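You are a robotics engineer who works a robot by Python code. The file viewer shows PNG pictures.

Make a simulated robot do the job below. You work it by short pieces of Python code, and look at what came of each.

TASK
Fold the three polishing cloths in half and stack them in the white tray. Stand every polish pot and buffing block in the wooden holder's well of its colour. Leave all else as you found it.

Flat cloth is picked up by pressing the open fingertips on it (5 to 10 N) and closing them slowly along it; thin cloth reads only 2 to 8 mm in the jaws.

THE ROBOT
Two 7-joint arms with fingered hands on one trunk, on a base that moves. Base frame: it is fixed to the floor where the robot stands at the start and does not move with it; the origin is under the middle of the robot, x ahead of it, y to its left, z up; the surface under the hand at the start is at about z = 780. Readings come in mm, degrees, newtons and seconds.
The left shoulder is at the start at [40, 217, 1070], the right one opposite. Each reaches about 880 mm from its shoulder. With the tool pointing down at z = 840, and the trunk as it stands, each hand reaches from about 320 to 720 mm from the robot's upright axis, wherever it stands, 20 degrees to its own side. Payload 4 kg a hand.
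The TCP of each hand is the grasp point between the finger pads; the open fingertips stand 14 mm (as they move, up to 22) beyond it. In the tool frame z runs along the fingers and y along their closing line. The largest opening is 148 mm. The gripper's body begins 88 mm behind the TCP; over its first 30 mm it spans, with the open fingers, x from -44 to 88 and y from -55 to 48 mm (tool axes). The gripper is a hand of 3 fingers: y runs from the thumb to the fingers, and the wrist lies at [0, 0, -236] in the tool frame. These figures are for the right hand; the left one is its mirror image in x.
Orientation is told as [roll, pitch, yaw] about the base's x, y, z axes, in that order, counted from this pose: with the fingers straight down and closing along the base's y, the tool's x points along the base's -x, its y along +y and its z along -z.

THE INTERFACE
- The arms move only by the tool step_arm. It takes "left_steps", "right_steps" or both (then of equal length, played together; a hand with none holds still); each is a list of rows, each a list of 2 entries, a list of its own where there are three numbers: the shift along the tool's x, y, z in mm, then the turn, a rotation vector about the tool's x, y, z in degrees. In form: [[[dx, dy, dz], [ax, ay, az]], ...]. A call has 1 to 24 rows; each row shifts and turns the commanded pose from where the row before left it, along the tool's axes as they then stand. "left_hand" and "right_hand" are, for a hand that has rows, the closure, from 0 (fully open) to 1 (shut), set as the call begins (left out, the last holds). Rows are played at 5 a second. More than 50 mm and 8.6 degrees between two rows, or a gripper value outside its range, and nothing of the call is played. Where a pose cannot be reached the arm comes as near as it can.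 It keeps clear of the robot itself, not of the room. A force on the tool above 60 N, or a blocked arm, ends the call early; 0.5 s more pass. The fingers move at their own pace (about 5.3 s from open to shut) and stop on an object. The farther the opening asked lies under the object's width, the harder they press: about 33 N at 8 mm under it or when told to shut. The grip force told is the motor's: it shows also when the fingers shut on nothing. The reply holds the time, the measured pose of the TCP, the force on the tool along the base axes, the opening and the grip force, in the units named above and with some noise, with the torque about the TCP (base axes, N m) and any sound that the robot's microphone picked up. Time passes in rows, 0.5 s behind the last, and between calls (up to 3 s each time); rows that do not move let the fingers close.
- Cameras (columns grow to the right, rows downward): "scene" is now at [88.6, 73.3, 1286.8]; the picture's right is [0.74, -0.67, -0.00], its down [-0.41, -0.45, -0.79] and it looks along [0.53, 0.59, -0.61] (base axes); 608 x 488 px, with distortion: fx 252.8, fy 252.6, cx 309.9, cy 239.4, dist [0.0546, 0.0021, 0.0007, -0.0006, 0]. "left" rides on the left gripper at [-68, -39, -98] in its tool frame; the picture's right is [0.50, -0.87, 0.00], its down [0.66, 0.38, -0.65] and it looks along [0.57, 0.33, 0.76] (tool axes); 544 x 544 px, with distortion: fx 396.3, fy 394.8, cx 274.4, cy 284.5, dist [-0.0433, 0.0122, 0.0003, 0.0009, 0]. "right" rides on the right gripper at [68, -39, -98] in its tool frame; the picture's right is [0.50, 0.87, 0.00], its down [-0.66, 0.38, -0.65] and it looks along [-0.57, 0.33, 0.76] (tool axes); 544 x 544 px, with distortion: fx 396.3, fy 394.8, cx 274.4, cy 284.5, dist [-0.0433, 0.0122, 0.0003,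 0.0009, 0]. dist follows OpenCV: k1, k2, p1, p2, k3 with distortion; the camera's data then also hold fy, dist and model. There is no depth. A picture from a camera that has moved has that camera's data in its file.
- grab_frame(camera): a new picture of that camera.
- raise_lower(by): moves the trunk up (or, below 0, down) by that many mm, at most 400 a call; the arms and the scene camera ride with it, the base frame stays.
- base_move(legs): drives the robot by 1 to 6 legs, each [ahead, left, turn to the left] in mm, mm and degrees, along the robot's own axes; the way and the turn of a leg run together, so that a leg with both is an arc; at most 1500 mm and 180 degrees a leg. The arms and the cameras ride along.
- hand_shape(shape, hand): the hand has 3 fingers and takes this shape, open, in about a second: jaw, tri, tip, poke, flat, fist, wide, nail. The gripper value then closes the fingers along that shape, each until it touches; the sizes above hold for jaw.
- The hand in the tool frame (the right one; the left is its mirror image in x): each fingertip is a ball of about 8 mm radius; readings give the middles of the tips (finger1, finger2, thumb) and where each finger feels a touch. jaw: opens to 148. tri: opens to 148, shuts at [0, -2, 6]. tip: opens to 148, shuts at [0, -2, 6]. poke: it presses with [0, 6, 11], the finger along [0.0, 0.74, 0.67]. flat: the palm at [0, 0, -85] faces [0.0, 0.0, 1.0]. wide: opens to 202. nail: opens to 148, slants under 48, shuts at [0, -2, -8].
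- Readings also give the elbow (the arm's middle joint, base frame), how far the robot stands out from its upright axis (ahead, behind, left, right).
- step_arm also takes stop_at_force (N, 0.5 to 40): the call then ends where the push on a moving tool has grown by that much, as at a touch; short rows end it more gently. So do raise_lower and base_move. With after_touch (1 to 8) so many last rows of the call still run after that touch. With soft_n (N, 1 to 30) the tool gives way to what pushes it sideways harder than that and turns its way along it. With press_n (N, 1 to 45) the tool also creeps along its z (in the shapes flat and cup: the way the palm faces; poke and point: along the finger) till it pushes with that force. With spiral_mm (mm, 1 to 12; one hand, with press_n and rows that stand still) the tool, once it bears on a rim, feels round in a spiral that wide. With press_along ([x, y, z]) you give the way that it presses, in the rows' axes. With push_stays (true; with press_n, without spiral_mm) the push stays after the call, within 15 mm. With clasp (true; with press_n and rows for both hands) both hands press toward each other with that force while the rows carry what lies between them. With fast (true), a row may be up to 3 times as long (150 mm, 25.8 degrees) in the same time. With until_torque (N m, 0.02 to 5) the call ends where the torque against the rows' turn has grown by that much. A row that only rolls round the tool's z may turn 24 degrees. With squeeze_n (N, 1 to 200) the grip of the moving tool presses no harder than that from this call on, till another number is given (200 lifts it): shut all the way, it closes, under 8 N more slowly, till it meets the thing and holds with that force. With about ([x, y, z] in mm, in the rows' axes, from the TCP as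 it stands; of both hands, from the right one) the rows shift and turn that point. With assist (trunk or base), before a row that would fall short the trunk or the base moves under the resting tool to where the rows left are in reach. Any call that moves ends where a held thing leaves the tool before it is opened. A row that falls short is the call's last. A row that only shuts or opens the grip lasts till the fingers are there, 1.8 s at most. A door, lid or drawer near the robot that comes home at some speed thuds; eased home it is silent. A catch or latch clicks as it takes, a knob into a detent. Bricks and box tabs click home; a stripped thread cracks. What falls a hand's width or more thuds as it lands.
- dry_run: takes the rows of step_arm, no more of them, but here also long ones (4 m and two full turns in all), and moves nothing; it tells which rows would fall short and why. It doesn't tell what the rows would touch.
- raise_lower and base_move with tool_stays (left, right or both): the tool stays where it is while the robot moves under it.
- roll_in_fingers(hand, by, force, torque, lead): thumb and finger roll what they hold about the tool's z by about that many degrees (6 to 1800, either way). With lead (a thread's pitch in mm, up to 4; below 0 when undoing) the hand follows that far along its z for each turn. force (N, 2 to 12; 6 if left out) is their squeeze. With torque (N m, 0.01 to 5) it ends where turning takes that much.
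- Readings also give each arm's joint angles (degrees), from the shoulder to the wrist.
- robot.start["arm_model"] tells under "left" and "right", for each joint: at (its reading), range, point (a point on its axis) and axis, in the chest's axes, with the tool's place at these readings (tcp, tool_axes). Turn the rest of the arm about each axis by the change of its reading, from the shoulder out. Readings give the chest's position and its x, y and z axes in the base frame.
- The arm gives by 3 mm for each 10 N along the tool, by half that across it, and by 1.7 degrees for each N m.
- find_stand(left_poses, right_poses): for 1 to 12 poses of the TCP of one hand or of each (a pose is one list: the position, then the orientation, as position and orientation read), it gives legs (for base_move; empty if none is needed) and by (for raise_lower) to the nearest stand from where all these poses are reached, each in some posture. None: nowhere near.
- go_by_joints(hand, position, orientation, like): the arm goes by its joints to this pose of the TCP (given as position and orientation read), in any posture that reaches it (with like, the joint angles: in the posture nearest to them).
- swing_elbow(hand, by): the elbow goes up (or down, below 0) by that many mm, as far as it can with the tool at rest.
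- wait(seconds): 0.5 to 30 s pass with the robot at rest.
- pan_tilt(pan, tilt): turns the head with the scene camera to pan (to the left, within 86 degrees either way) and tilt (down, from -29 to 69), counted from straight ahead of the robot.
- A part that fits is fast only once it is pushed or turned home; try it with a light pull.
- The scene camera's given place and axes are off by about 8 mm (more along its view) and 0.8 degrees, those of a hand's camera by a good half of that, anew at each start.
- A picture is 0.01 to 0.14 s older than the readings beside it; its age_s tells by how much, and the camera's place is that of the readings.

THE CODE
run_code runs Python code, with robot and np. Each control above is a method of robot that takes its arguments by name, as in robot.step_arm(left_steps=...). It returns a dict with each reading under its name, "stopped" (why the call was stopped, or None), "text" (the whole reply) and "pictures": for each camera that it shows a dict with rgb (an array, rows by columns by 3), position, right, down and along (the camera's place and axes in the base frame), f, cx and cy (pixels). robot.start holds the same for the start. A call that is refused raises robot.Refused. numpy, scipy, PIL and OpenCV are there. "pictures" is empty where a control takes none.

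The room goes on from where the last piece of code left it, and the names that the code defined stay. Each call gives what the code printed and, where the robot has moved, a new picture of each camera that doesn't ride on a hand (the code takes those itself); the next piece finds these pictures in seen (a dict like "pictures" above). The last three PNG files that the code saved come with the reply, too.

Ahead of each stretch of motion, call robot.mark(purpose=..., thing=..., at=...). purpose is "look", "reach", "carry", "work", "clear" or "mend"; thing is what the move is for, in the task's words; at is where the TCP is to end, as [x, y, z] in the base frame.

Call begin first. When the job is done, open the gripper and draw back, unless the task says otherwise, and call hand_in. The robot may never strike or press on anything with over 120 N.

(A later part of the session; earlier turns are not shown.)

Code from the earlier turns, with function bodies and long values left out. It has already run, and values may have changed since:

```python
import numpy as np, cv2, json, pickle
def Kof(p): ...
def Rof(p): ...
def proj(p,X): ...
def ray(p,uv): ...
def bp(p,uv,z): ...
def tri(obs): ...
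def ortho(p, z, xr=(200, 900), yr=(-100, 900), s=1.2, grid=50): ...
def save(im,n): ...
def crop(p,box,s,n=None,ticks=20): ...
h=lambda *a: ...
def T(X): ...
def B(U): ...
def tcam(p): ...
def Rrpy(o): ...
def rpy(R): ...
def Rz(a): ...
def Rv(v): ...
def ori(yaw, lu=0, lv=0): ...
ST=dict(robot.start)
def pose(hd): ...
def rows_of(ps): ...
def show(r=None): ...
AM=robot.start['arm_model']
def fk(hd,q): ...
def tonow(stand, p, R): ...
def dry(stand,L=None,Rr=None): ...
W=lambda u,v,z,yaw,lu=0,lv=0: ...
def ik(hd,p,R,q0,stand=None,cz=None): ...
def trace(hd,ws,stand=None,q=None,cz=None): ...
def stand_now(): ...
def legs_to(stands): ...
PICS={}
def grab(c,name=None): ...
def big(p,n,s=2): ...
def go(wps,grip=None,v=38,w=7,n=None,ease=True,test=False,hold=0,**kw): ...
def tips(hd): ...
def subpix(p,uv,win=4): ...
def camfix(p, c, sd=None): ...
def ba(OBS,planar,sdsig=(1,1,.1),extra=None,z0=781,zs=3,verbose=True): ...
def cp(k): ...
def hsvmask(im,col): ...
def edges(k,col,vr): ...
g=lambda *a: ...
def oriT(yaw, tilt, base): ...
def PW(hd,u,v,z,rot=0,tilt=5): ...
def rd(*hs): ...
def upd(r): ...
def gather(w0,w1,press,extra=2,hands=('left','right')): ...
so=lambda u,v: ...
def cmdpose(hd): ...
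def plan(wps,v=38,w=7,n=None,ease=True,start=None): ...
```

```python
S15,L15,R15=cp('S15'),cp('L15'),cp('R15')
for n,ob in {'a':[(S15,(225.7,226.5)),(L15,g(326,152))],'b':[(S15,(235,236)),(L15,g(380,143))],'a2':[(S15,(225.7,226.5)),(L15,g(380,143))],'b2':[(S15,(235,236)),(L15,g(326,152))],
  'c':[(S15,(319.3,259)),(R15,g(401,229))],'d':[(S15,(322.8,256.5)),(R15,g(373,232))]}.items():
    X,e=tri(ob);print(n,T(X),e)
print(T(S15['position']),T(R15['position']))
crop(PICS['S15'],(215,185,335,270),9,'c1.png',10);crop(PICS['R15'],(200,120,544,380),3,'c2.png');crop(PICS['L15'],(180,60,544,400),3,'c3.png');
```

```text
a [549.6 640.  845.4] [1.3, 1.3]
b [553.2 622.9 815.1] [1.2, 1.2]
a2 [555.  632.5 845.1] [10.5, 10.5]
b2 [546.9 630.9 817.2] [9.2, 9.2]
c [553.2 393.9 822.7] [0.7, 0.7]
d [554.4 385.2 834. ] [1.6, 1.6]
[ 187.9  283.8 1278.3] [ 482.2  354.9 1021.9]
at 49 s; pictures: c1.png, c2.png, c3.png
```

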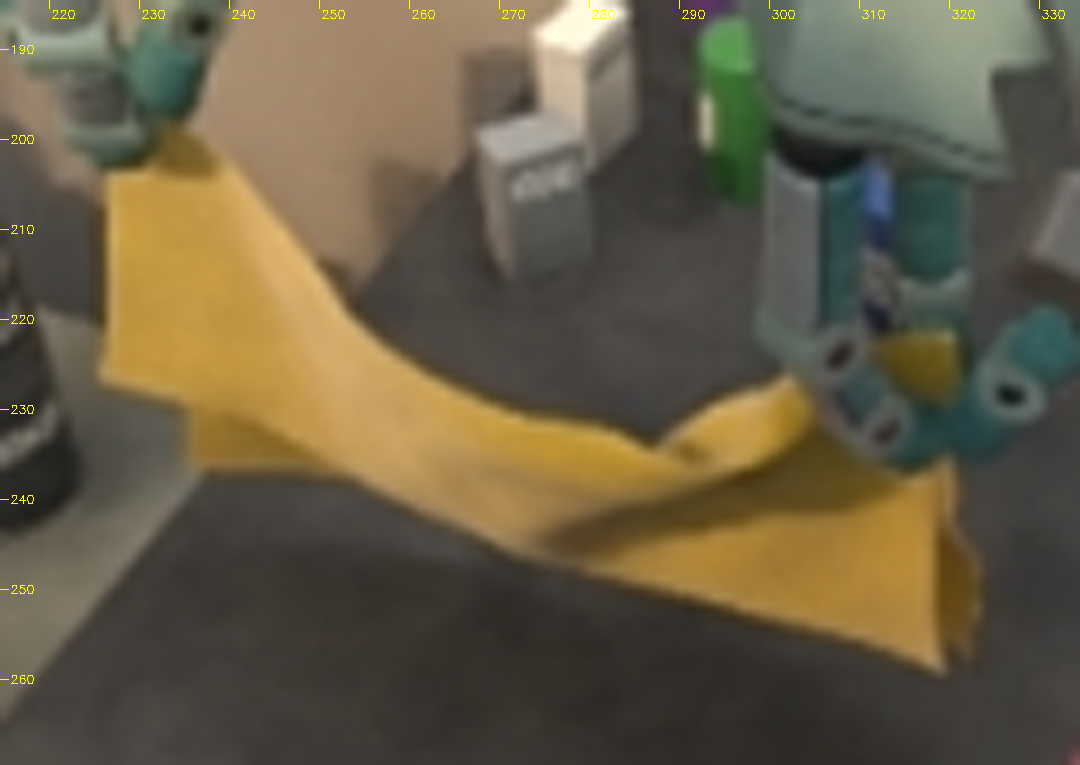

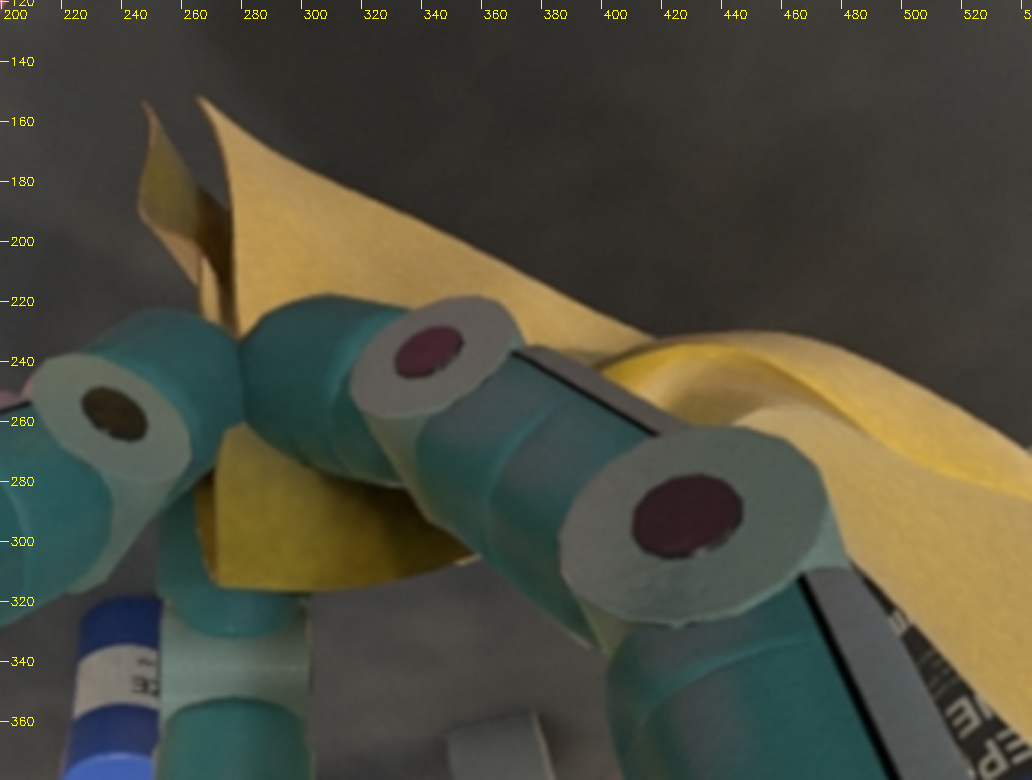

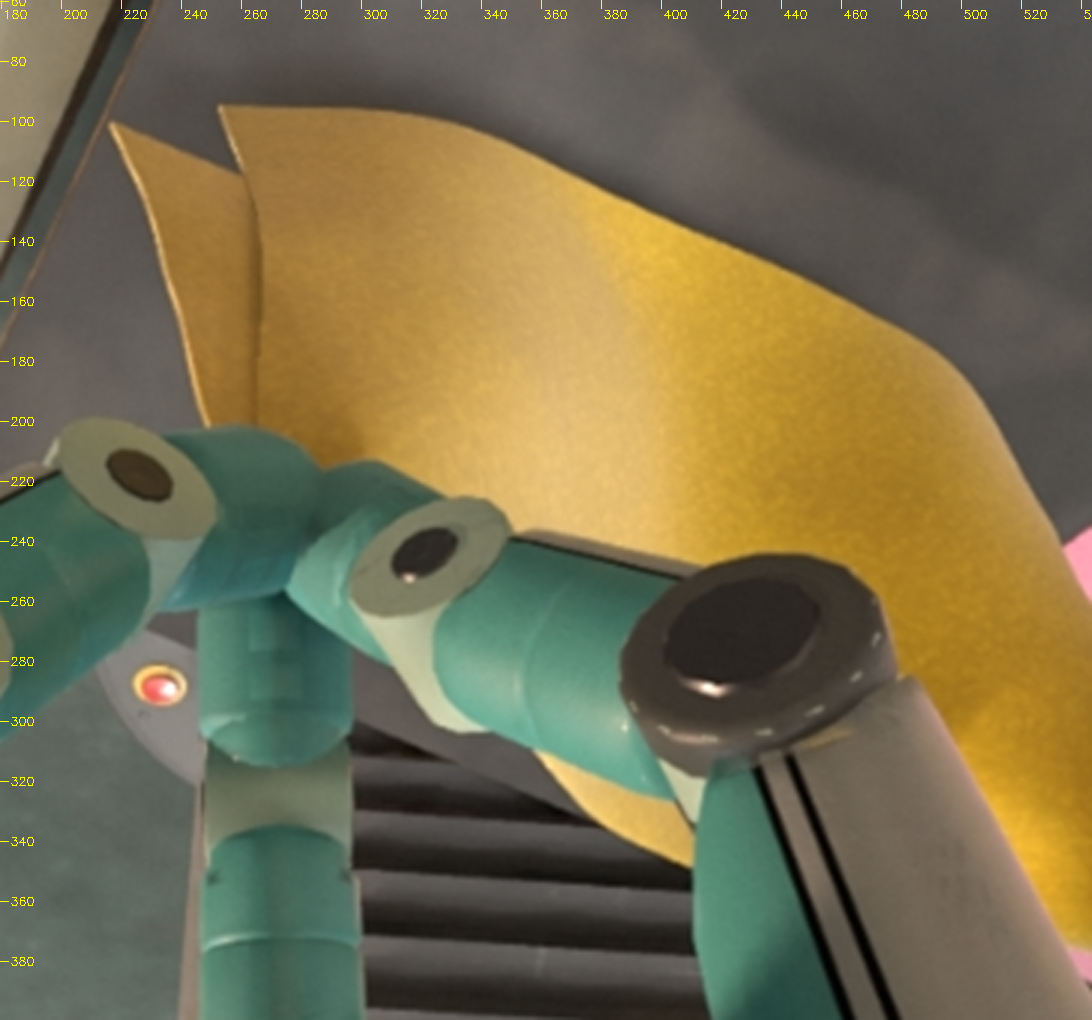

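```python
def clear(st):
    # clearance of the column to the table top, and of the base to the front legs
    a=np.radians(np.arange(0,360,5));c=np.c_[np.sign(np.cos(a))*150+60*np.cos(a),np.sign(np.sin(a))*85+60*np.sin(a)]
    c=np.vstack([c,np.c_[np.full(9,210),np.linspace(-85,85,9)],np.c_[np.linspace(-150,150,13),np.full(13,145)],np.c_[np.linspace(-150,150,13),np.full(13,-145)]])
    c=c@Rz(st[2])[:2,:2].T+np.array(st[:2])
    dbox=lambda p,lo,hi:np.linalg.norm(np.maximum(np.maximum(np.array(lo)-p,p-np.array(hi)),0),axis=-1)
    o=np.array(st[:2],float)
    return round(dbox(c,(402,-168),(1003,642)).min()),round(min(dbox(o,(432,-140),(480,-92)),dbox(o,(432,565),(480,615)))-280)
Lw=[W(735,20,960,150),W(735,-50,890,150),W(735,-130,815,150)]
Rw=[W(960,20,930,90,-20,0),W(960,-40,870,90,-20,-12),W(960,-105,812,90,-20,-28)]
Lp=[W(552,100,800,60,0,-5),W(552,80,950,60)];Rp=[W(552,-160,800,0,0,5),W(552,-140,950,0)]
def margin(hd,ws,st,cz=None):
    q=ST[hd+'_joint angles'];m=1e3;E=0;rg=np.array(AM[hd]['range']);eu=0
    for p,R in ws:
        q,e,pts=ik(hd,p,R,q,st,cz);E=max(E,e);mm=np.minimum(q-rg[:,0],rg[:,1]-q);eu=max(eu,pts[3][0])
        if mm.min()<m: m=mm.min();j=mm.argmin()+1
    return round(m),int(j),round(E,1),round(eu)
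for st in [(220,-360,35),(220,-360,45),(260,-390,40),(260,-390,50),(300,-410,45),(300,-410,55),(340,-420,50),(340,-420,60),(380,-420,55),(380,-420,65)]:
    print(st,clear(st),'L',margin('left',Lw,st),'R',margin('right',Rw,st),'teal',margin('left',Lp,st),margin('right',Rp,st))
robot.mark(purpose='look',thing='white tray',at=pose('right')[0].round().tolist())
upd(robot.pan_tilt(pan=-70,tilt=50))
big(grab('scene','S16'),'scene.png');save(ortho(tcam(cp('S16')),0,(-600,1100),(-1300,500),s=.55,grid=100),'o3.png')
```

```text
(220, -360, 35) (50, 26) L (13, 2, np.float64(0.1), 473) R (9, 4, np.float64(56.1), 738) teal (39, 5, np.float64(0.0), 290) (22, 5, np.float64(0.0), 706)
(220, -360, 45) (55, 26) L (0, 2, np.float64(20.7), 446) R (0, 4, np.float64(56.4), 711) teal (41, 5, np.float64(0.0), 281) (22, 5, np.float64(0.0), 734)
(260, -390, 40) (42, 23) L (16, 2, np.float64(0.0), 475) R (0, 4, np.float64(56.6), 718) teal (39, 5, np.float64(0.0), 283) (22, 5, np.float64(0.0), 735)
(260, -390, 50) (52, 23) L (0, 2, np.float64(15.1), 460) R (0, 4, np.float64(78.4), 747) teal (41, 5, np.float64(0.0), 277) (22, 5, np.float64(0.0), 760)
(300, -410, 45) (34, 21) L (17, 2, np.float64(0.0), 477) R (0, 4, np.float64(80.2), 755) teal (40, 5, np.float64(0.0), 279) (22, 5, np.float64(0.0), 760)
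(300, -410, 55) (48, 21) L (0, 2, np.float64(9.0), 468) R (10, 4, np.float64(2.5), 868) teal (41, 2, np.float64(0.0), 276) (21, 4, np.float64(0.0), 781)
(340, -420, 50) (28, 15) L (18, 2, np.float64(0.0), 480) R (9, 4, np.float64(5.5), 897) teal (40, 5, np.float64(0.0), 277) (22, 5, np.float64(0.0), 781)
(340, -420, 60) (40, 15) L (0, 2, np.float64(1.9), 480) R (38, 4, np.float64(0.0), 915) teal (41, 2, np.float64(0.0), 276) (19, 4, np.float64(0.0), 798)
(380, -420, 55) (21, 5) L (18, 2, np.float64(0.0), 485) R (35, 4, np.float64(0.0), 946) teal (40, 5, np.float64(0.0), 277) (22, 5, np.float64(0.0), 799)
(380, -420, 65) (28, 5) L (5, 2, np.float64(0.0), 470) R (27, 4, np.float64(0.0), 960) teal (40, 2, np.float64(0.0), 276) (15, 4, np.float64(0.0), 810)
at 50 s; pictures: scene, scene.png, o3.png
```

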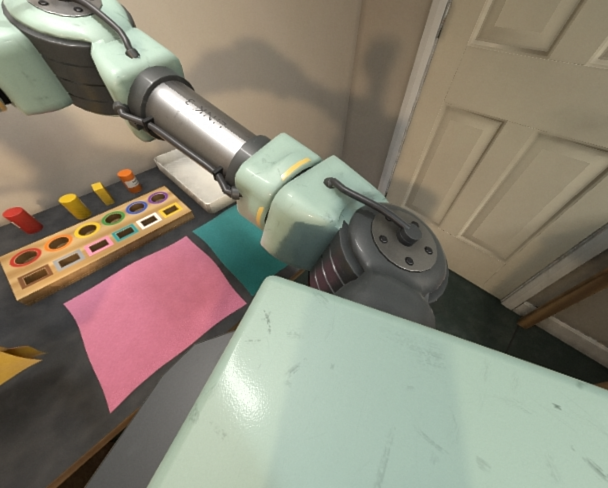

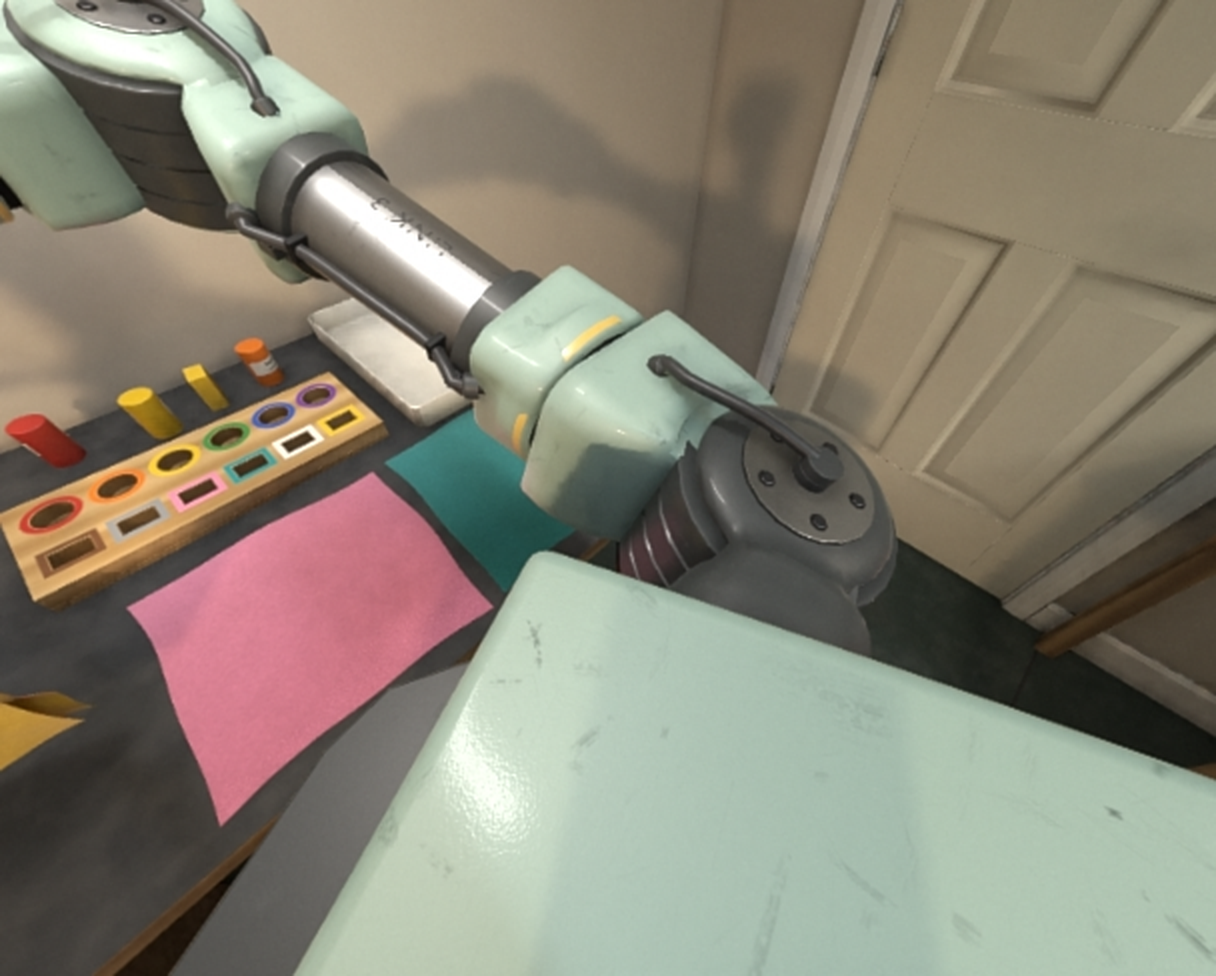

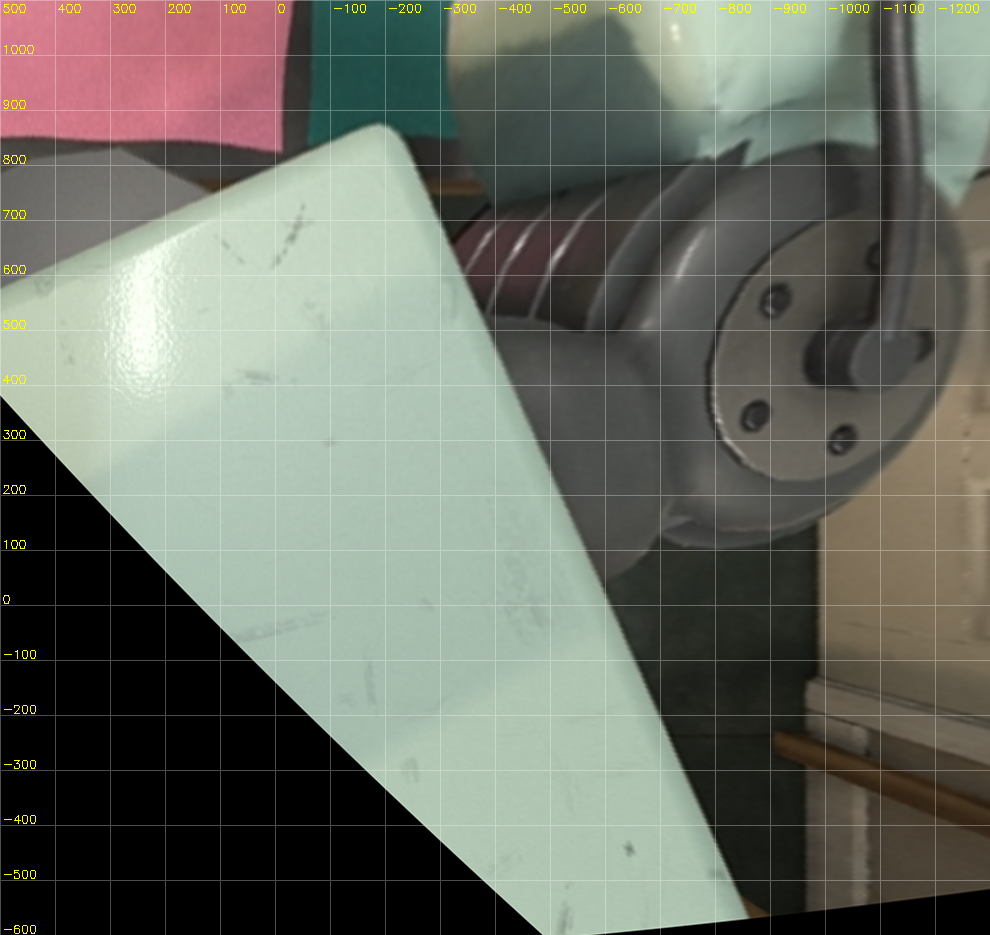

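```python
def sim_path(stands,c=None):
    c=stand_now() if c is None else np.array(c,float);out=[]
    for s in stands:
        s=np.array(s,float);th=np.radians(s[2]-c[2]);d=Rz(-c[2]-np.degrees(th)/2)[:2,:2]@(s[:2]-c[:2])*(1 if abs(th)<1e-4 else th/2/np.sin(th/2))
        for i in range(20):
            c=c+np.r_[Rz(c[2]+np.degrees(th)/40)[:2,:2]@d/20,np.degrees(th)/20];out.append(clear(c))
    return np.min(out,0),c
TS=(320,-425,50)
PATH=[(105,-170,38),(185,-360,46),TS];print(sim_path(PATH),clear(TS))
Lw=[W(660,70,995,110),W(735,20,975,150),W(735,-50,890,150),W(735,-130,815,150)]
Rw=[W(810,-60,965,50,-8,0),W(960,20,945,90,-20,-12),W(960,-40,870,90,-20,-20),W(960,-105,812,90,-20,-28)]
dry(TS,Lw,Rw);trace('left',Lw,TS);trace('right',Rw,TS);
```

```text
(array([41, 26]), array([ 320., -425.,   50.])) (41, 26)
every row is in reach
left fingertips at the last pose, as now bent (base frame): [[484.0, 469.0, 809.0], [491.0, 455.0, 807.0], [495.0, 469.0, 809.0]]
right fingertips at the last pose, as now bent (base frame): [[714.0, 443.0, 803.0], [715.0, 457.0, 809.0], [725.0, 448.0, 809.0]]
left [660.  70. 995.] q [ 108.    8.  -95.   54. -116.  122.  -26.] err 0.0 elb [ 389.   24. 1182.] wr [ 660.   70. 1231.]
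left [735.  20. 975.] q [ 105.   -9.  -94.   33. -120.  123.    9.] err 0.0 elb [ 469.  -48. 1160.] wr [ 735.   20. 1211.]
left [735. -50. 890.] q [  95.   -5.  -88.   58. -125.  116.   34.] err 0.0 elb [ 458.  -19. 1103.] wr [ 735.  -50. 1126.]
left [ 735. -130.  815.] q [  86.   -8.  -87.   68. -131.  111.   50.] err 0.0 elb [ 472.  -35. 1047.] wr [ 735. -130. 1051.]
right [810. -60. 965.] q [ 105.   20.  -94.   72.  137. -121.    3.] err 0.0 elb [ 806. -335. 1161.] wr [ 777.  -60. 1198.]
right [960.  20. 945.] q [ 99.  11. -94.  34. 109. -95. -77.] err 0.0 elb [ 774. -284. 1126.] wr [ 880.  -28. 1161.]
right [960. -40. 870.] q [ 93.  32. -94.  73.  95. -82. -62.] err 0.0 elb [ 852. -397. 1084.] wr [ 881. -119. 1078.]
right [ 960. -105.  812.] q [ 84.  48. -93.  92.  79. -69. -58.] err 0.0 elb [ 876. -491. 1041.] wr [ 883. -213. 1006.]
at 50 s; pictures: scene
```

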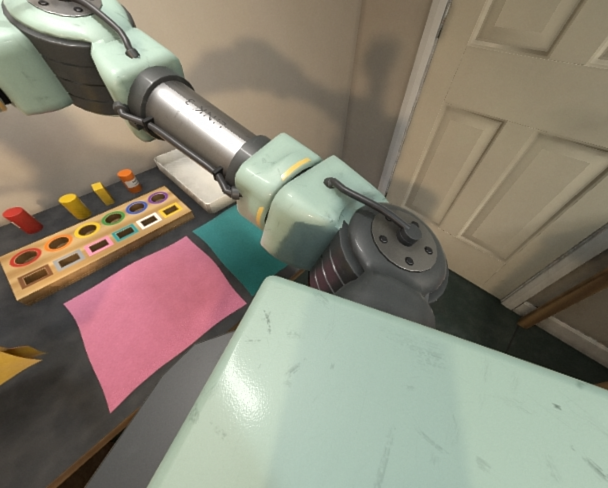

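```python
robot.mark(purpose='carry',thing='yellow polishing cloth',at=B([960,-105,812]).round().tolist())
go({'left':[PW('left',552,612,985,0,0)],'right':[PW('right',552,388,957,0,0)]},v=12);rd()
upd(robot.pan_tilt(pan=-10,tilt=42))
r=upd(robot.base_move(legs=legs_to(PATH)));print(r['stopped']);show();print(clear(stand_now()))
big(grab('left','L17'),'left.png',1.5);big(grab('right','R17'),'right.png',1.5);big(grab('scene','S17'),'scene.png')
```

```text
["left joints allow a turn about the tool's z of: [130.0, -240.0]", "right joints allow a turn about the tool's z of: [170.0, -250.0]"]
left [552.4 611.7 984.9] F [ 0.1 -0.1 -0.7] tq [0.02, 0.03, -0.01] w 0.0 gf 11.9 tips [[-7.9, 0.4, 5.3], [6.0, 7.0, 8.3], [-0.4, -6.3, 7.0]] touch None
right [552.1 388.4 957.2] F [-0.1 -0.2  0.1] tq [0.03, -0.04, -0.02] w 0.0 gf 12.0 tips [[8.2, 5.8, 6.9], [-7.1, 5.2, 6.7], [0.4, -6.4, 8.4]] touch None
None
left T [569.  110.6 985.5] rpyT [ 0.   0.  85.8] F [0.1, 0.1, 0.1] w 0.0 gf 11.7 q [ 110.   25.  -97.   74. -114.  119.  -45.] elb [ 292.   73. 1184.]
right T [666.1 -91.1 957.3] rpyT [ 0.   0.  25.6] F [0.9, 0.9, -0.1] w 0.0 gf 12.2 q [ 112.   19.  -98.   95.  144. -106.   42.] elb [ 794. -343. 1199.]
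base [ 322.5 -428.5] 49.9 chest z 1068.9 stopped None t 59.1
(43, 29)
at 60 s; pictures: scene, left.png, right.png, scene.png
```

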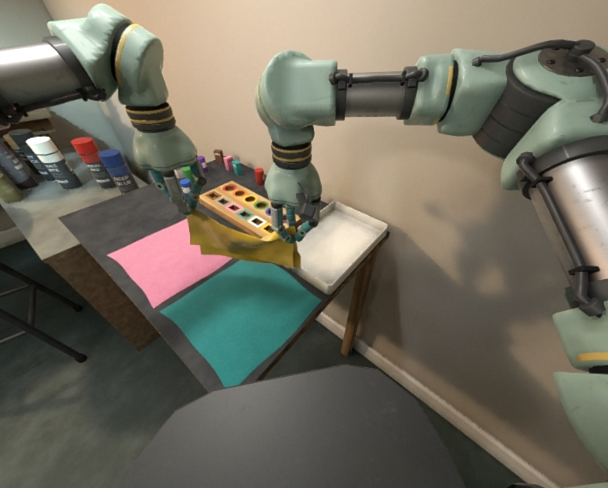

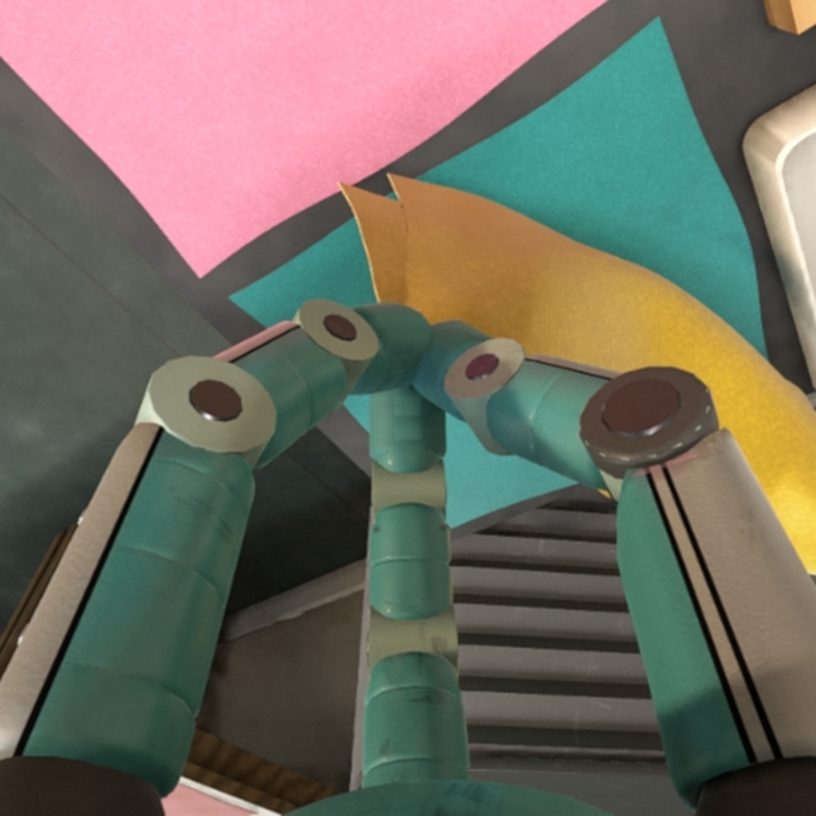

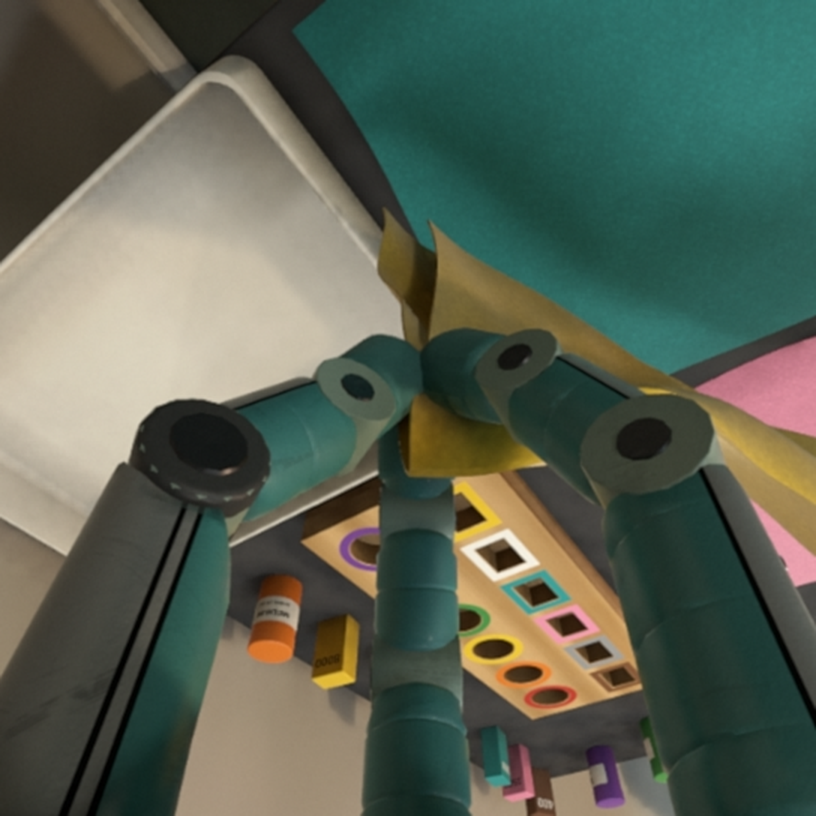

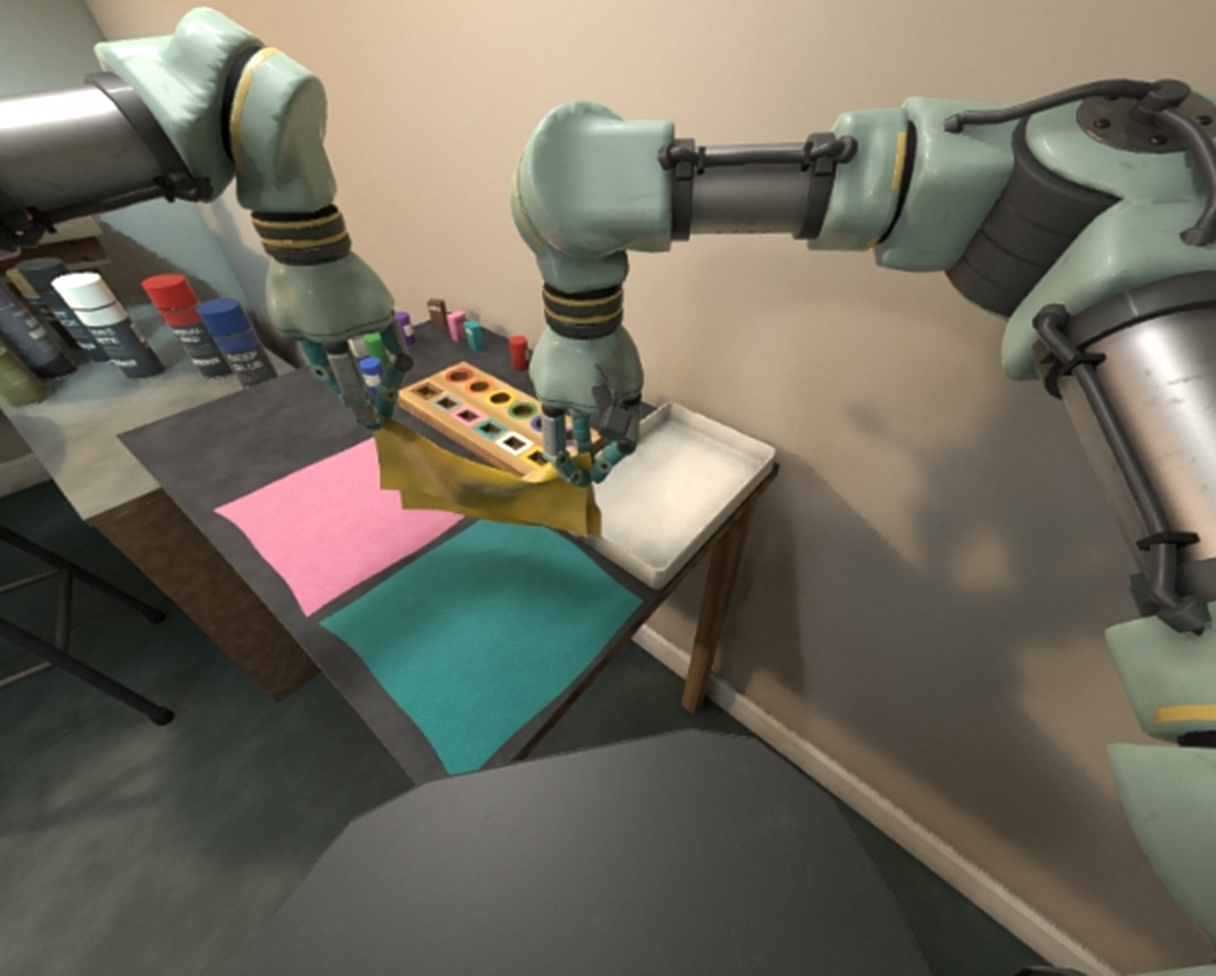

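```python
S17,R17,L17=cp('S17'),cp('R17'),cp('L17')
print('cloth check',T(bp(S17,[h(215,511),h(308,617),h(320,623),h(642,601)],780.4)),T(bp(L17,[g(200,278),g(228,298),g(659,16)],780.4)),T(bp(R17,g(293,33),780.4)))
S2c=cp('S2');R0c=cp('R0')
for n,ob in {'far right':[(S17,h(775,452)),(R0c,h(205,918))],'far left':[(S17,h(668,403)),(S2c,h(962,390)),(R0c,h(464,948))],'near right':[(S17,h(657,574)),(R0c,h(191,670)),(S2c,h(1200,580))]}.items():
    X,e=tri(ob);print(n,T(X),e)
print('skirt',T(bp(S17,[h(730,715),h(900,845),h(1040,965)],0)))
a=ortho(tcam(S17),815,(660,1060),(-220,120),s=2);b=ortho(tcam(S2c),815,(660,1060),(-220,120),s=2);save(np.hstack([a,b]),'o1.png')
a=ortho(tcam(R17),815,(660,1060),(-220,120),s=2);b=ortho(tcam(R0c),815,(660,1060),(-220,120),s=2);save(np.hstack([a,b]),'o2.png')
```

```text
cloth check [[ 426.7  362.5  780.4]
 [ 423.3  114.8  780.4]
 [ 427.7   97.6  780.4]
 [ 674.3 -156.9  780.4]] [[423.8 114.2 780.4]
 [427.8  96.  780.4]
 [680.8  90.8 780.4]] [ 677.3 -156.9  780.4]
far right [ 972.9 -164.8  820.7] [0.5, 0.5]
far left [977.5  26.  817.8] [1.5, 0.5, 1.5]
near right [ 692.1 -162.8  821.4] [1.8, 2.9, 1.5]
skirt [[ 992.  -225.6    0. ]
 [ 995.2 -619.5    0. ]
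 [ 980.5 -852.2    0. ]]
at 60 s; pictures: o1.png, o2.png
```

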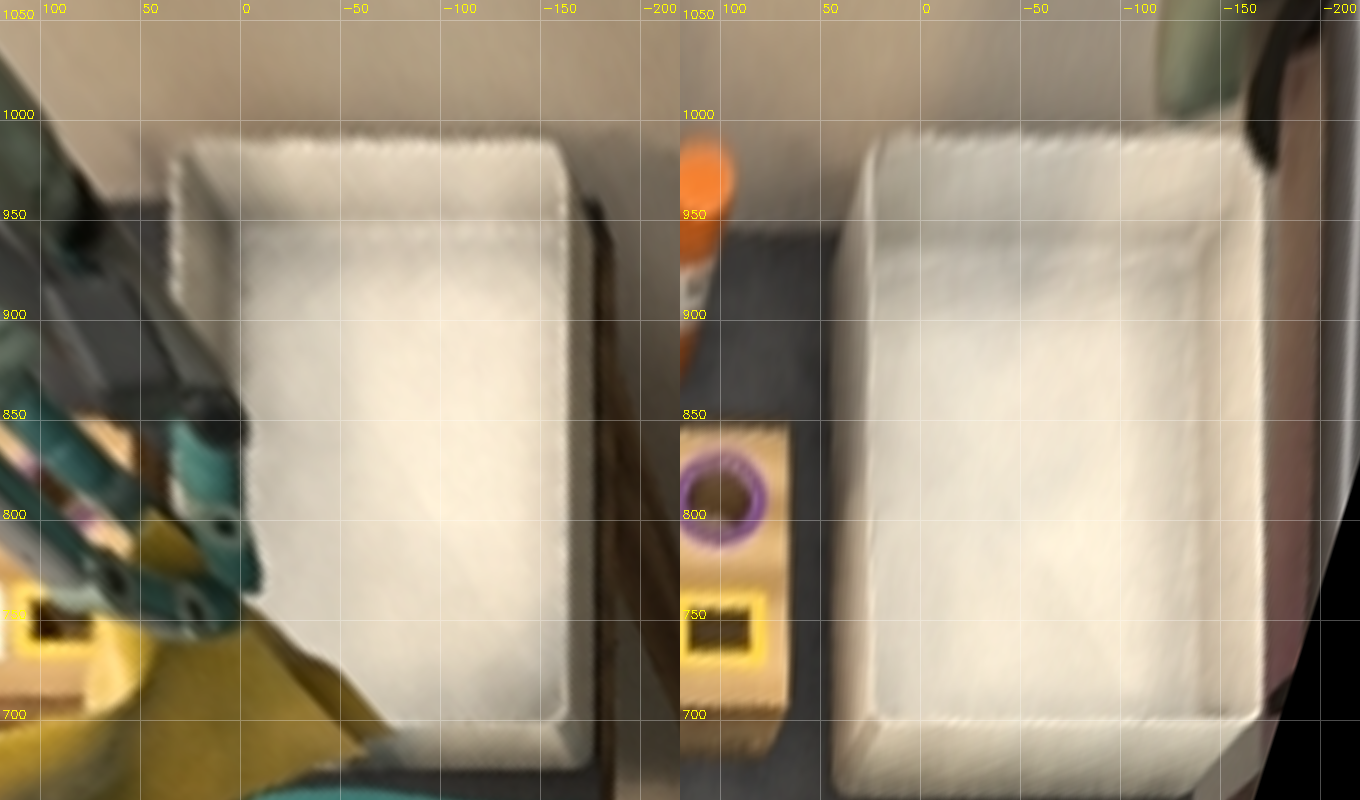

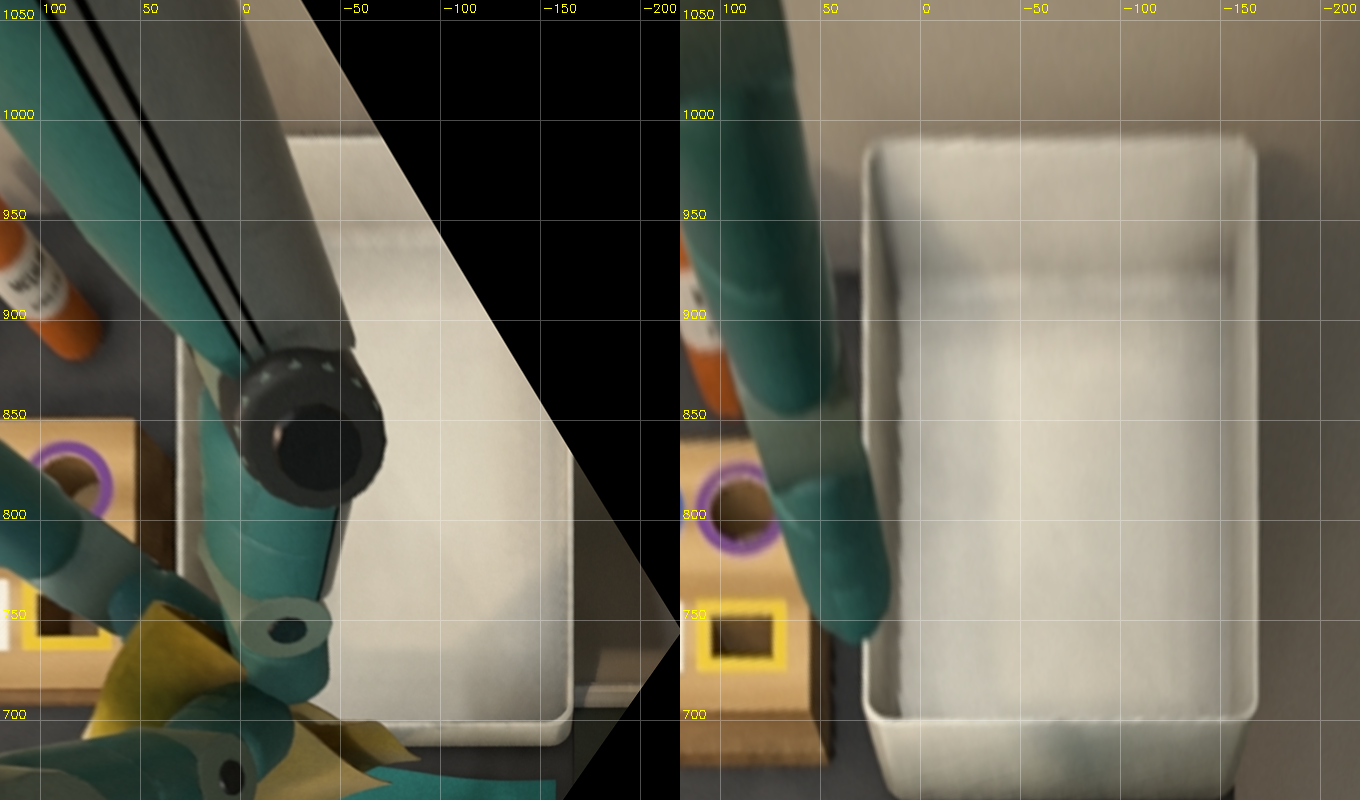

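```python
def toolcam(k):
    p=cp(k);hd='left' if k[0]=='L' else 'right';st=PICS[k]['st'];o=np.array(st[hd+'_position']);R=Rrpy(st[hd+'_orientation'])
    q=dict(p);q['position']=R.T@(p['position']-o)
    for a in ('right','down','along'): q[a]=R.T@p[a]
    return q
def onfinger(k,uv,ang,off):
    q=toolcam(k);e=np.array([np.cos(np.radians(ang)),np.sin(np.radians(ang)),0]);n=np.array([-e[1],e[0],0]);d=ray(q,uv)[0]
    s=np.sign(q['position']@n);t=(s*off-q['position']@n)/(d@n);X=q['position']+t*d;return round(X@e,1),round(X[2],1)
print('shut',onfinger('R14',(343,236),30,9),onfinger('R14',(429,291),30,10),PICS['R14']['st']['right_fingertips'][0])
print('34',onfinger('R13',(395,220),30,9),onfinger('R13',(497,276),30,10),PICS['R13']['st']['right_fingertips'][0])
print('62',onfinger('R2',h(899,392),30,9),onfinger('R2',h(248,432),-90,9),onfinger('R2',h(5,530),-90,10))
print('100',onfinger('R5',g(778,263),30,9),onfinger('R5',g(90,288),-90,9))
```

```text
shut (np.float64(26.9), np.float64(-7.9)) (np.float64(41.2), np.float64(-39.2)) [8.2, 5.8, 6.9]
34 (np.float64(40.4), np.float64(-10.8)) (np.float64(52.8), np.float64(-41.6)) [21.1, 11.8, 6.1]
62 (np.float64(54.3), np.float64(-11.5)) (np.float64(46.6), np.float64(-14.4)) (np.float64(60.1), np.float64(-43.5))
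100 (np.float64(68.7), np.float64(-15.0)) (np.float64(61.3), np.float64(-15.9))
at 60 s; pictures: none, as the robot has not moved
```

```python
def handpts(hd,p,R,w):
    r=w/2+8;rr=[8,24,39,58,82]
    ch=np.array([[r,6],[np.interp(r,rr,[25,38,50,65,80]),np.interp(r,rr,[-9,-11,-13,-15,-18])],[np.interp(r,rr,[41,51,61,70,72]),np.interp(r,rr,[-39,-42,-44,-46,-50])],[40,-88]])
    pts=[];rad=[]
    for a in (30,150,270):
        e=np.array([np.cos(np.radians(a)),np.sin(np.radians(a))])
        for i in range(3):
            for t in np.linspace(0,1,7):
                c=ch[i]*(1-t)+ch[i+1]*t;pts.append([*(e*c[0]),c[1]]);rad.append([8.3+1.2*t,9.5+t,10.5][i])
        for z,rb in ((-100,36),(-125,28)): pts.append([*(e*rb),z]);rad.append(20)
    sx=1 if hd=='right' else -1
    pts+=[[sx*72,-41.5,-104],[sx*68,-39,-135],[0,0,-170],[0,0,-236]];rad+=[19,10,42,62]
    return T(p+np.array(pts)@R.T),np.array(rad)
def dbox(P,lo,hi): 
    d=np.maximum(np.array(lo)-P,P-np.array(hi));return np.linalg.norm(np.maximum(d,0),axis=-1)+np.minimum(d.max(-1),0)
TRAYW=[((698,-166,780),(701,28,817)),((987,-166,780),(990,28,817)),((698,-166,780),(990,-163,817)),((698,25,780),(990,28,817))]
def trayclear(hd,p,R,w):
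    P_,r=handpts(hd,p,R,w)
    return round(min((dbox(P_,*b)-r).min() for b in TRAYW),1),round((1003-P_[:,0]-r).min(),1),round((P_[:,2]-r).min(),1)
def pairW(cu,cv,phi,sep,zl,zr,ll=(0,0),lr=(0,0)):
    e=Rz(phi)@np.array([0,1.,0])*sep/2
    return W(cu+e[0],cv+e[1],zl,60+phi,*ll),W(cu-e[0],cv-e[1],zr,phi,*lr)
A=[pairW(690,5,45,223,985,957,(0,0),(-5,-3)),pairW(780,12,70,223,980,950,(-2,0),(-15,-8)),pairW(846,16,90,222,968,935,(-3,0),(-25,-12))]
Lw=[W(735,5,925,150,-3,0),W(735,-35,890,150,-3,0),W(735,-85,850,150,-2,0),W(735,-128,823,150,0,0)]
Rw=[W(957,5,890,90,-25,-14),W(957,-28,862,90,-25,-16),W(957,-68,835,90,-23,-18),W(957,-102,820,90,-22,-20)]
for a,b in zip(Lw,Rw): print(trayclear('left',*a,0),trayclear('right',*b,0))
print(trayclear('left',*Lw[-1],20),trayclear('right',*Rw[-1],24))
dry(None,[a for a,b in A]+Lw,[b for a,b in A]+Rw);
```

```text
(np.float64(94.8), np.float64(218.4), np.float64(910.3)) (np.float64(60.4), np.float64(14.6), np.float64(873.1))
(np.float64(63.3), np.float64(218.4), np.float64(875.3)) (np.float64(39.2), np.float64(14.6), np.float64(845.0))
(np.float64(28.8), np.float64(214.2), np.float64(835.4)) (np.float64(17.5), np.float64(12.7), np.float64(817.8))
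(np.float64(7.9), np.float64(206.0), np.float64(808.7)) (np.float64(9.5), np.float64(11.8), np.float64(802.7))
(np.float64(2.8), np.float64(206.0), np.float64(808.7)) (np.float64(2.3), np.float64(5.6), np.float64(797.0))
every row is in reach
left fingertips at the last pose, as now bent (base frame): [[735.0, 72.0, 816.0], [747.0, 62.0, 814.0], [745.0, 76.0, 816.0]]
right fingertips at the last pose, as now bent (base frame): [[950.0, 149.0, 809.0], [946.0, 162.0, 814.0], [958.0, 158.0, 815.0]]
at 60 s; pictures: scene
```

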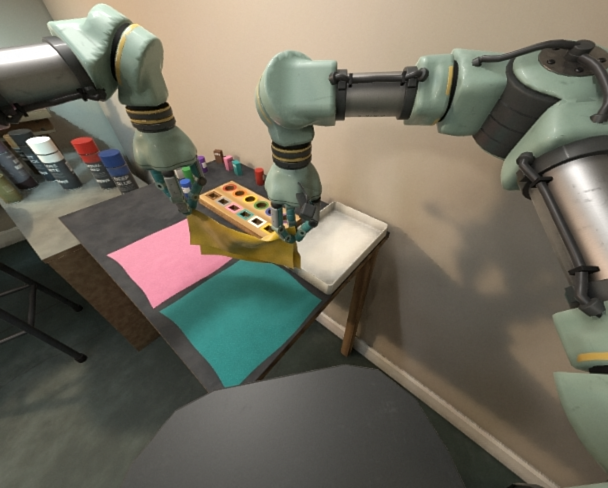

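```python
robot.mark(purpose='carry',thing='yellow polishing cloth',at=B([957,-102,820]).round().tolist())
go({'left':[a for a,b in A],'right':[b for a,b in A]},v=28,w=6);show()
big(grab('left','L18'),'left.png',1.5);big(grab('right','R18'),'right.png',1.5);crop(grab('scene','S18'),(230,120,450,320),5,'c1.png');
```

```text
["left joints allow a turn about the tool's z of: [190.0, -170.0]", "right joints allow a turn about the tool's z of: [240.0, -100.0]"]
left T [735.5  15.8 968.1] rpyT [ -1.8   2.3 149.8] F [0.3, -0.1, -0.1] w 0.0 gf 11.4 q [ 104.   -3.  -90.   46. -120.  118.   20.] elb [ 445.  -19. 1157.]
right T [957.3  15.8 935.3] rpyT [-25.6 -11.7  92.7] F [2.3, 0.3, 0.1] w 0.0 gf 11.6 q [  93.   15.  -79.   49.   93. -104.  -65.] elb [ 794. -305. 1097.]
base [ 322.4 -428.4] 49.9 chest z 1068.9 stopped None t 64.0
at 65 s; pictures: scene, left.png, right.png, c1.png
```

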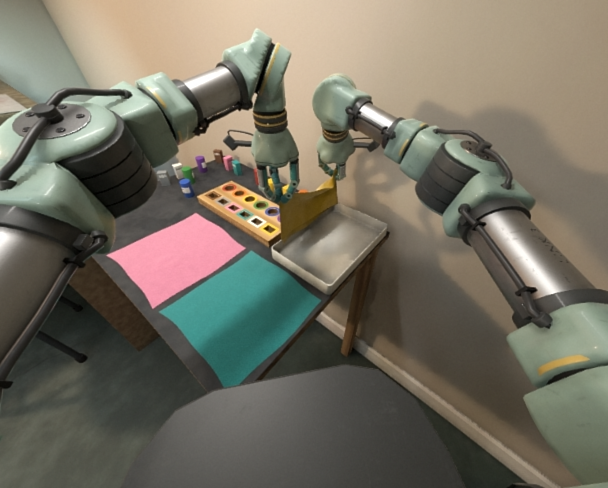

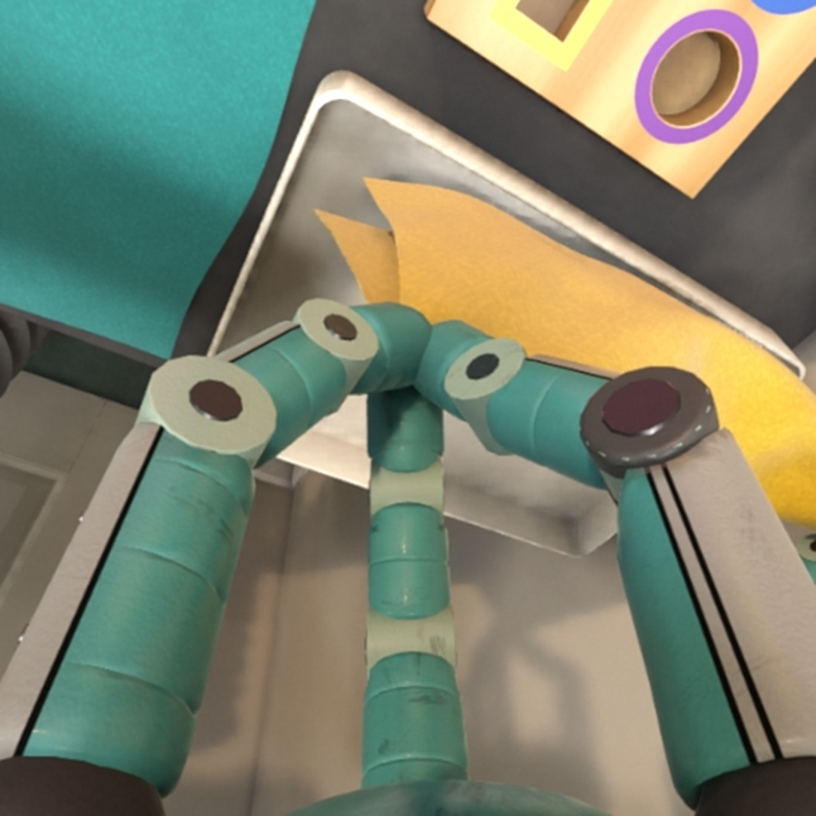

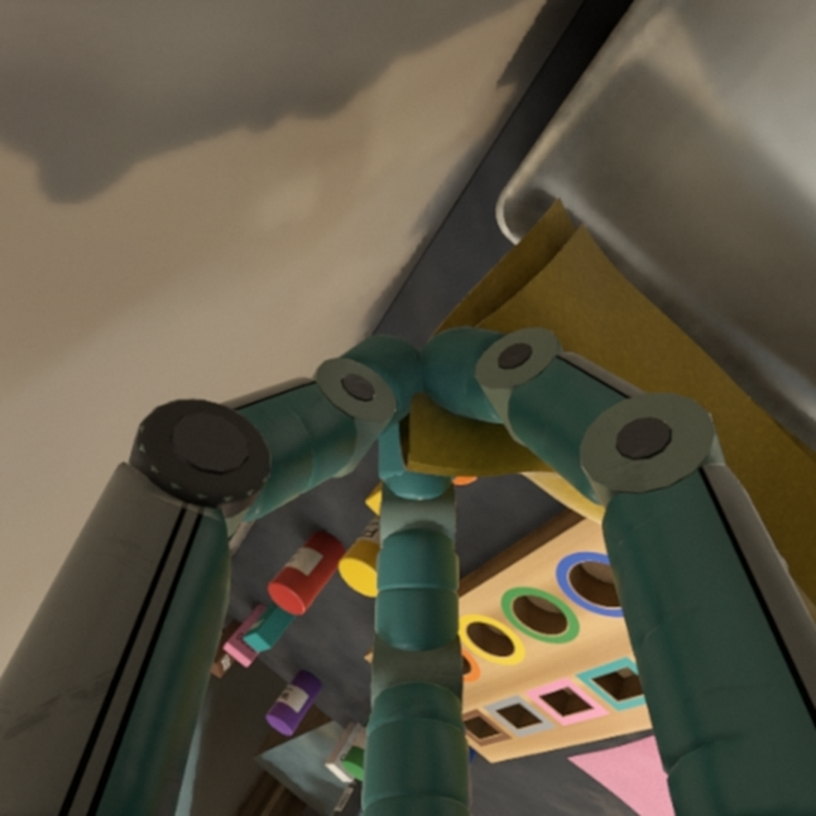

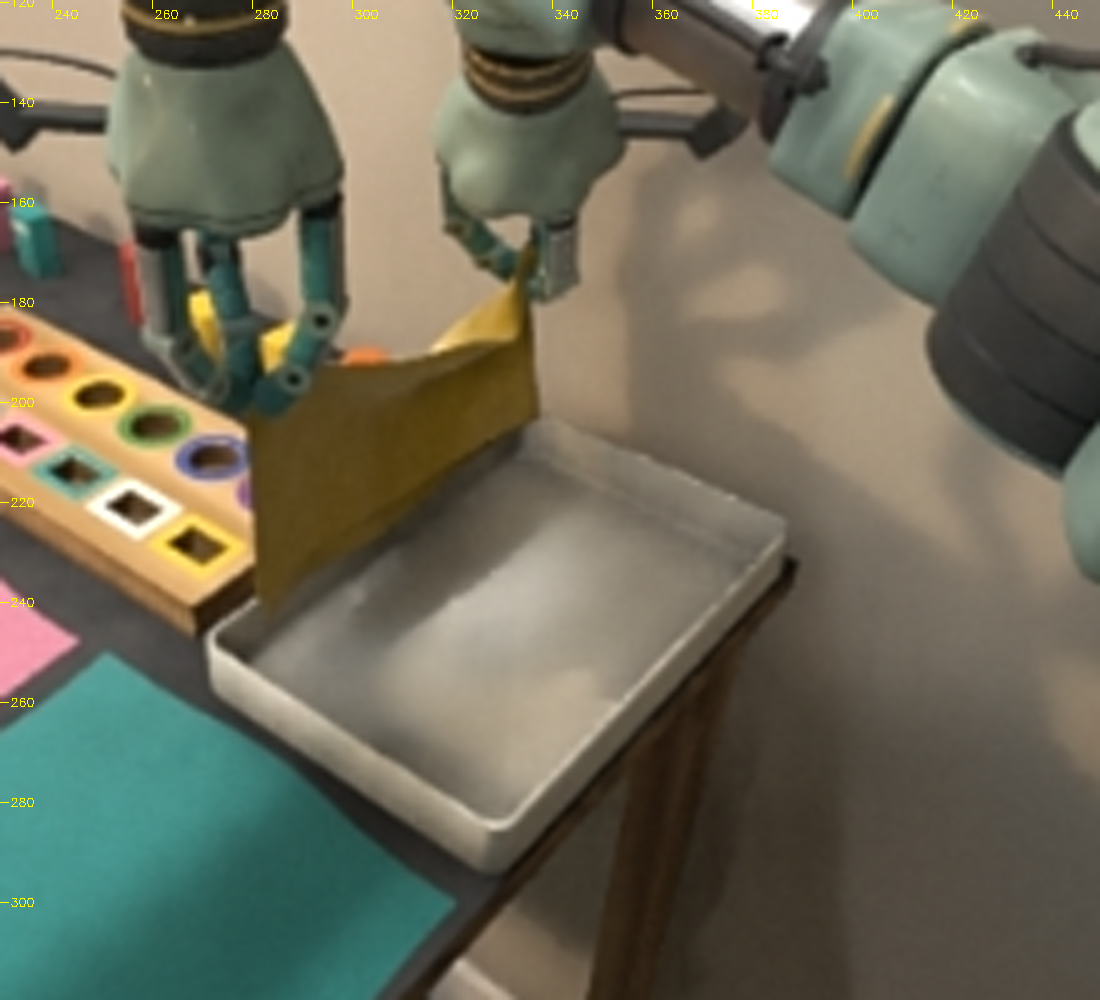

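```python
robot.mark(purpose='carry',thing='yellow polishing cloth',at=B([957,-102,820]).round().tolist())
go({'left':Lw,'right':Rw},v=14,w=5);show()
big(grab('left','L19'),'left.png',1.5);big(grab('right','R19'),'right.png',1.5);crop(grab('scene','S19'),(250,160,430,320),6,'c1.png');
```

```text
["left joints allow a turn about the tool's z of: [230.0, -140.0]", "right joints allow a turn about the tool's z of: [230.0, -110.0]"]
left T [ 735.2 -129.4  823.2] rpyT [  0.2   0.3 150.2] F [0.1, 0.0, 0.4] w 0.0 gf 12.0 q [  88.   -7.  -88.   70. -129.  111.   51.] elb [ 468.  -32. 1057.]
right T [ 957.  -102.7  820.1] rpyT [-22.7 -19.5  93.9] F [3.0, 1.3, -0.4] w 0.0 gf 12.5 q [ 78.  42. -78.  90.  84. -91. -55.] elb [ 867. -463. 1016.]
base [ 322.4 -428.4] 49.9 chest z 1068.8 stopped None t 69.1
at 69 s; pictures: scene, left.png, right.png, c1.png
```

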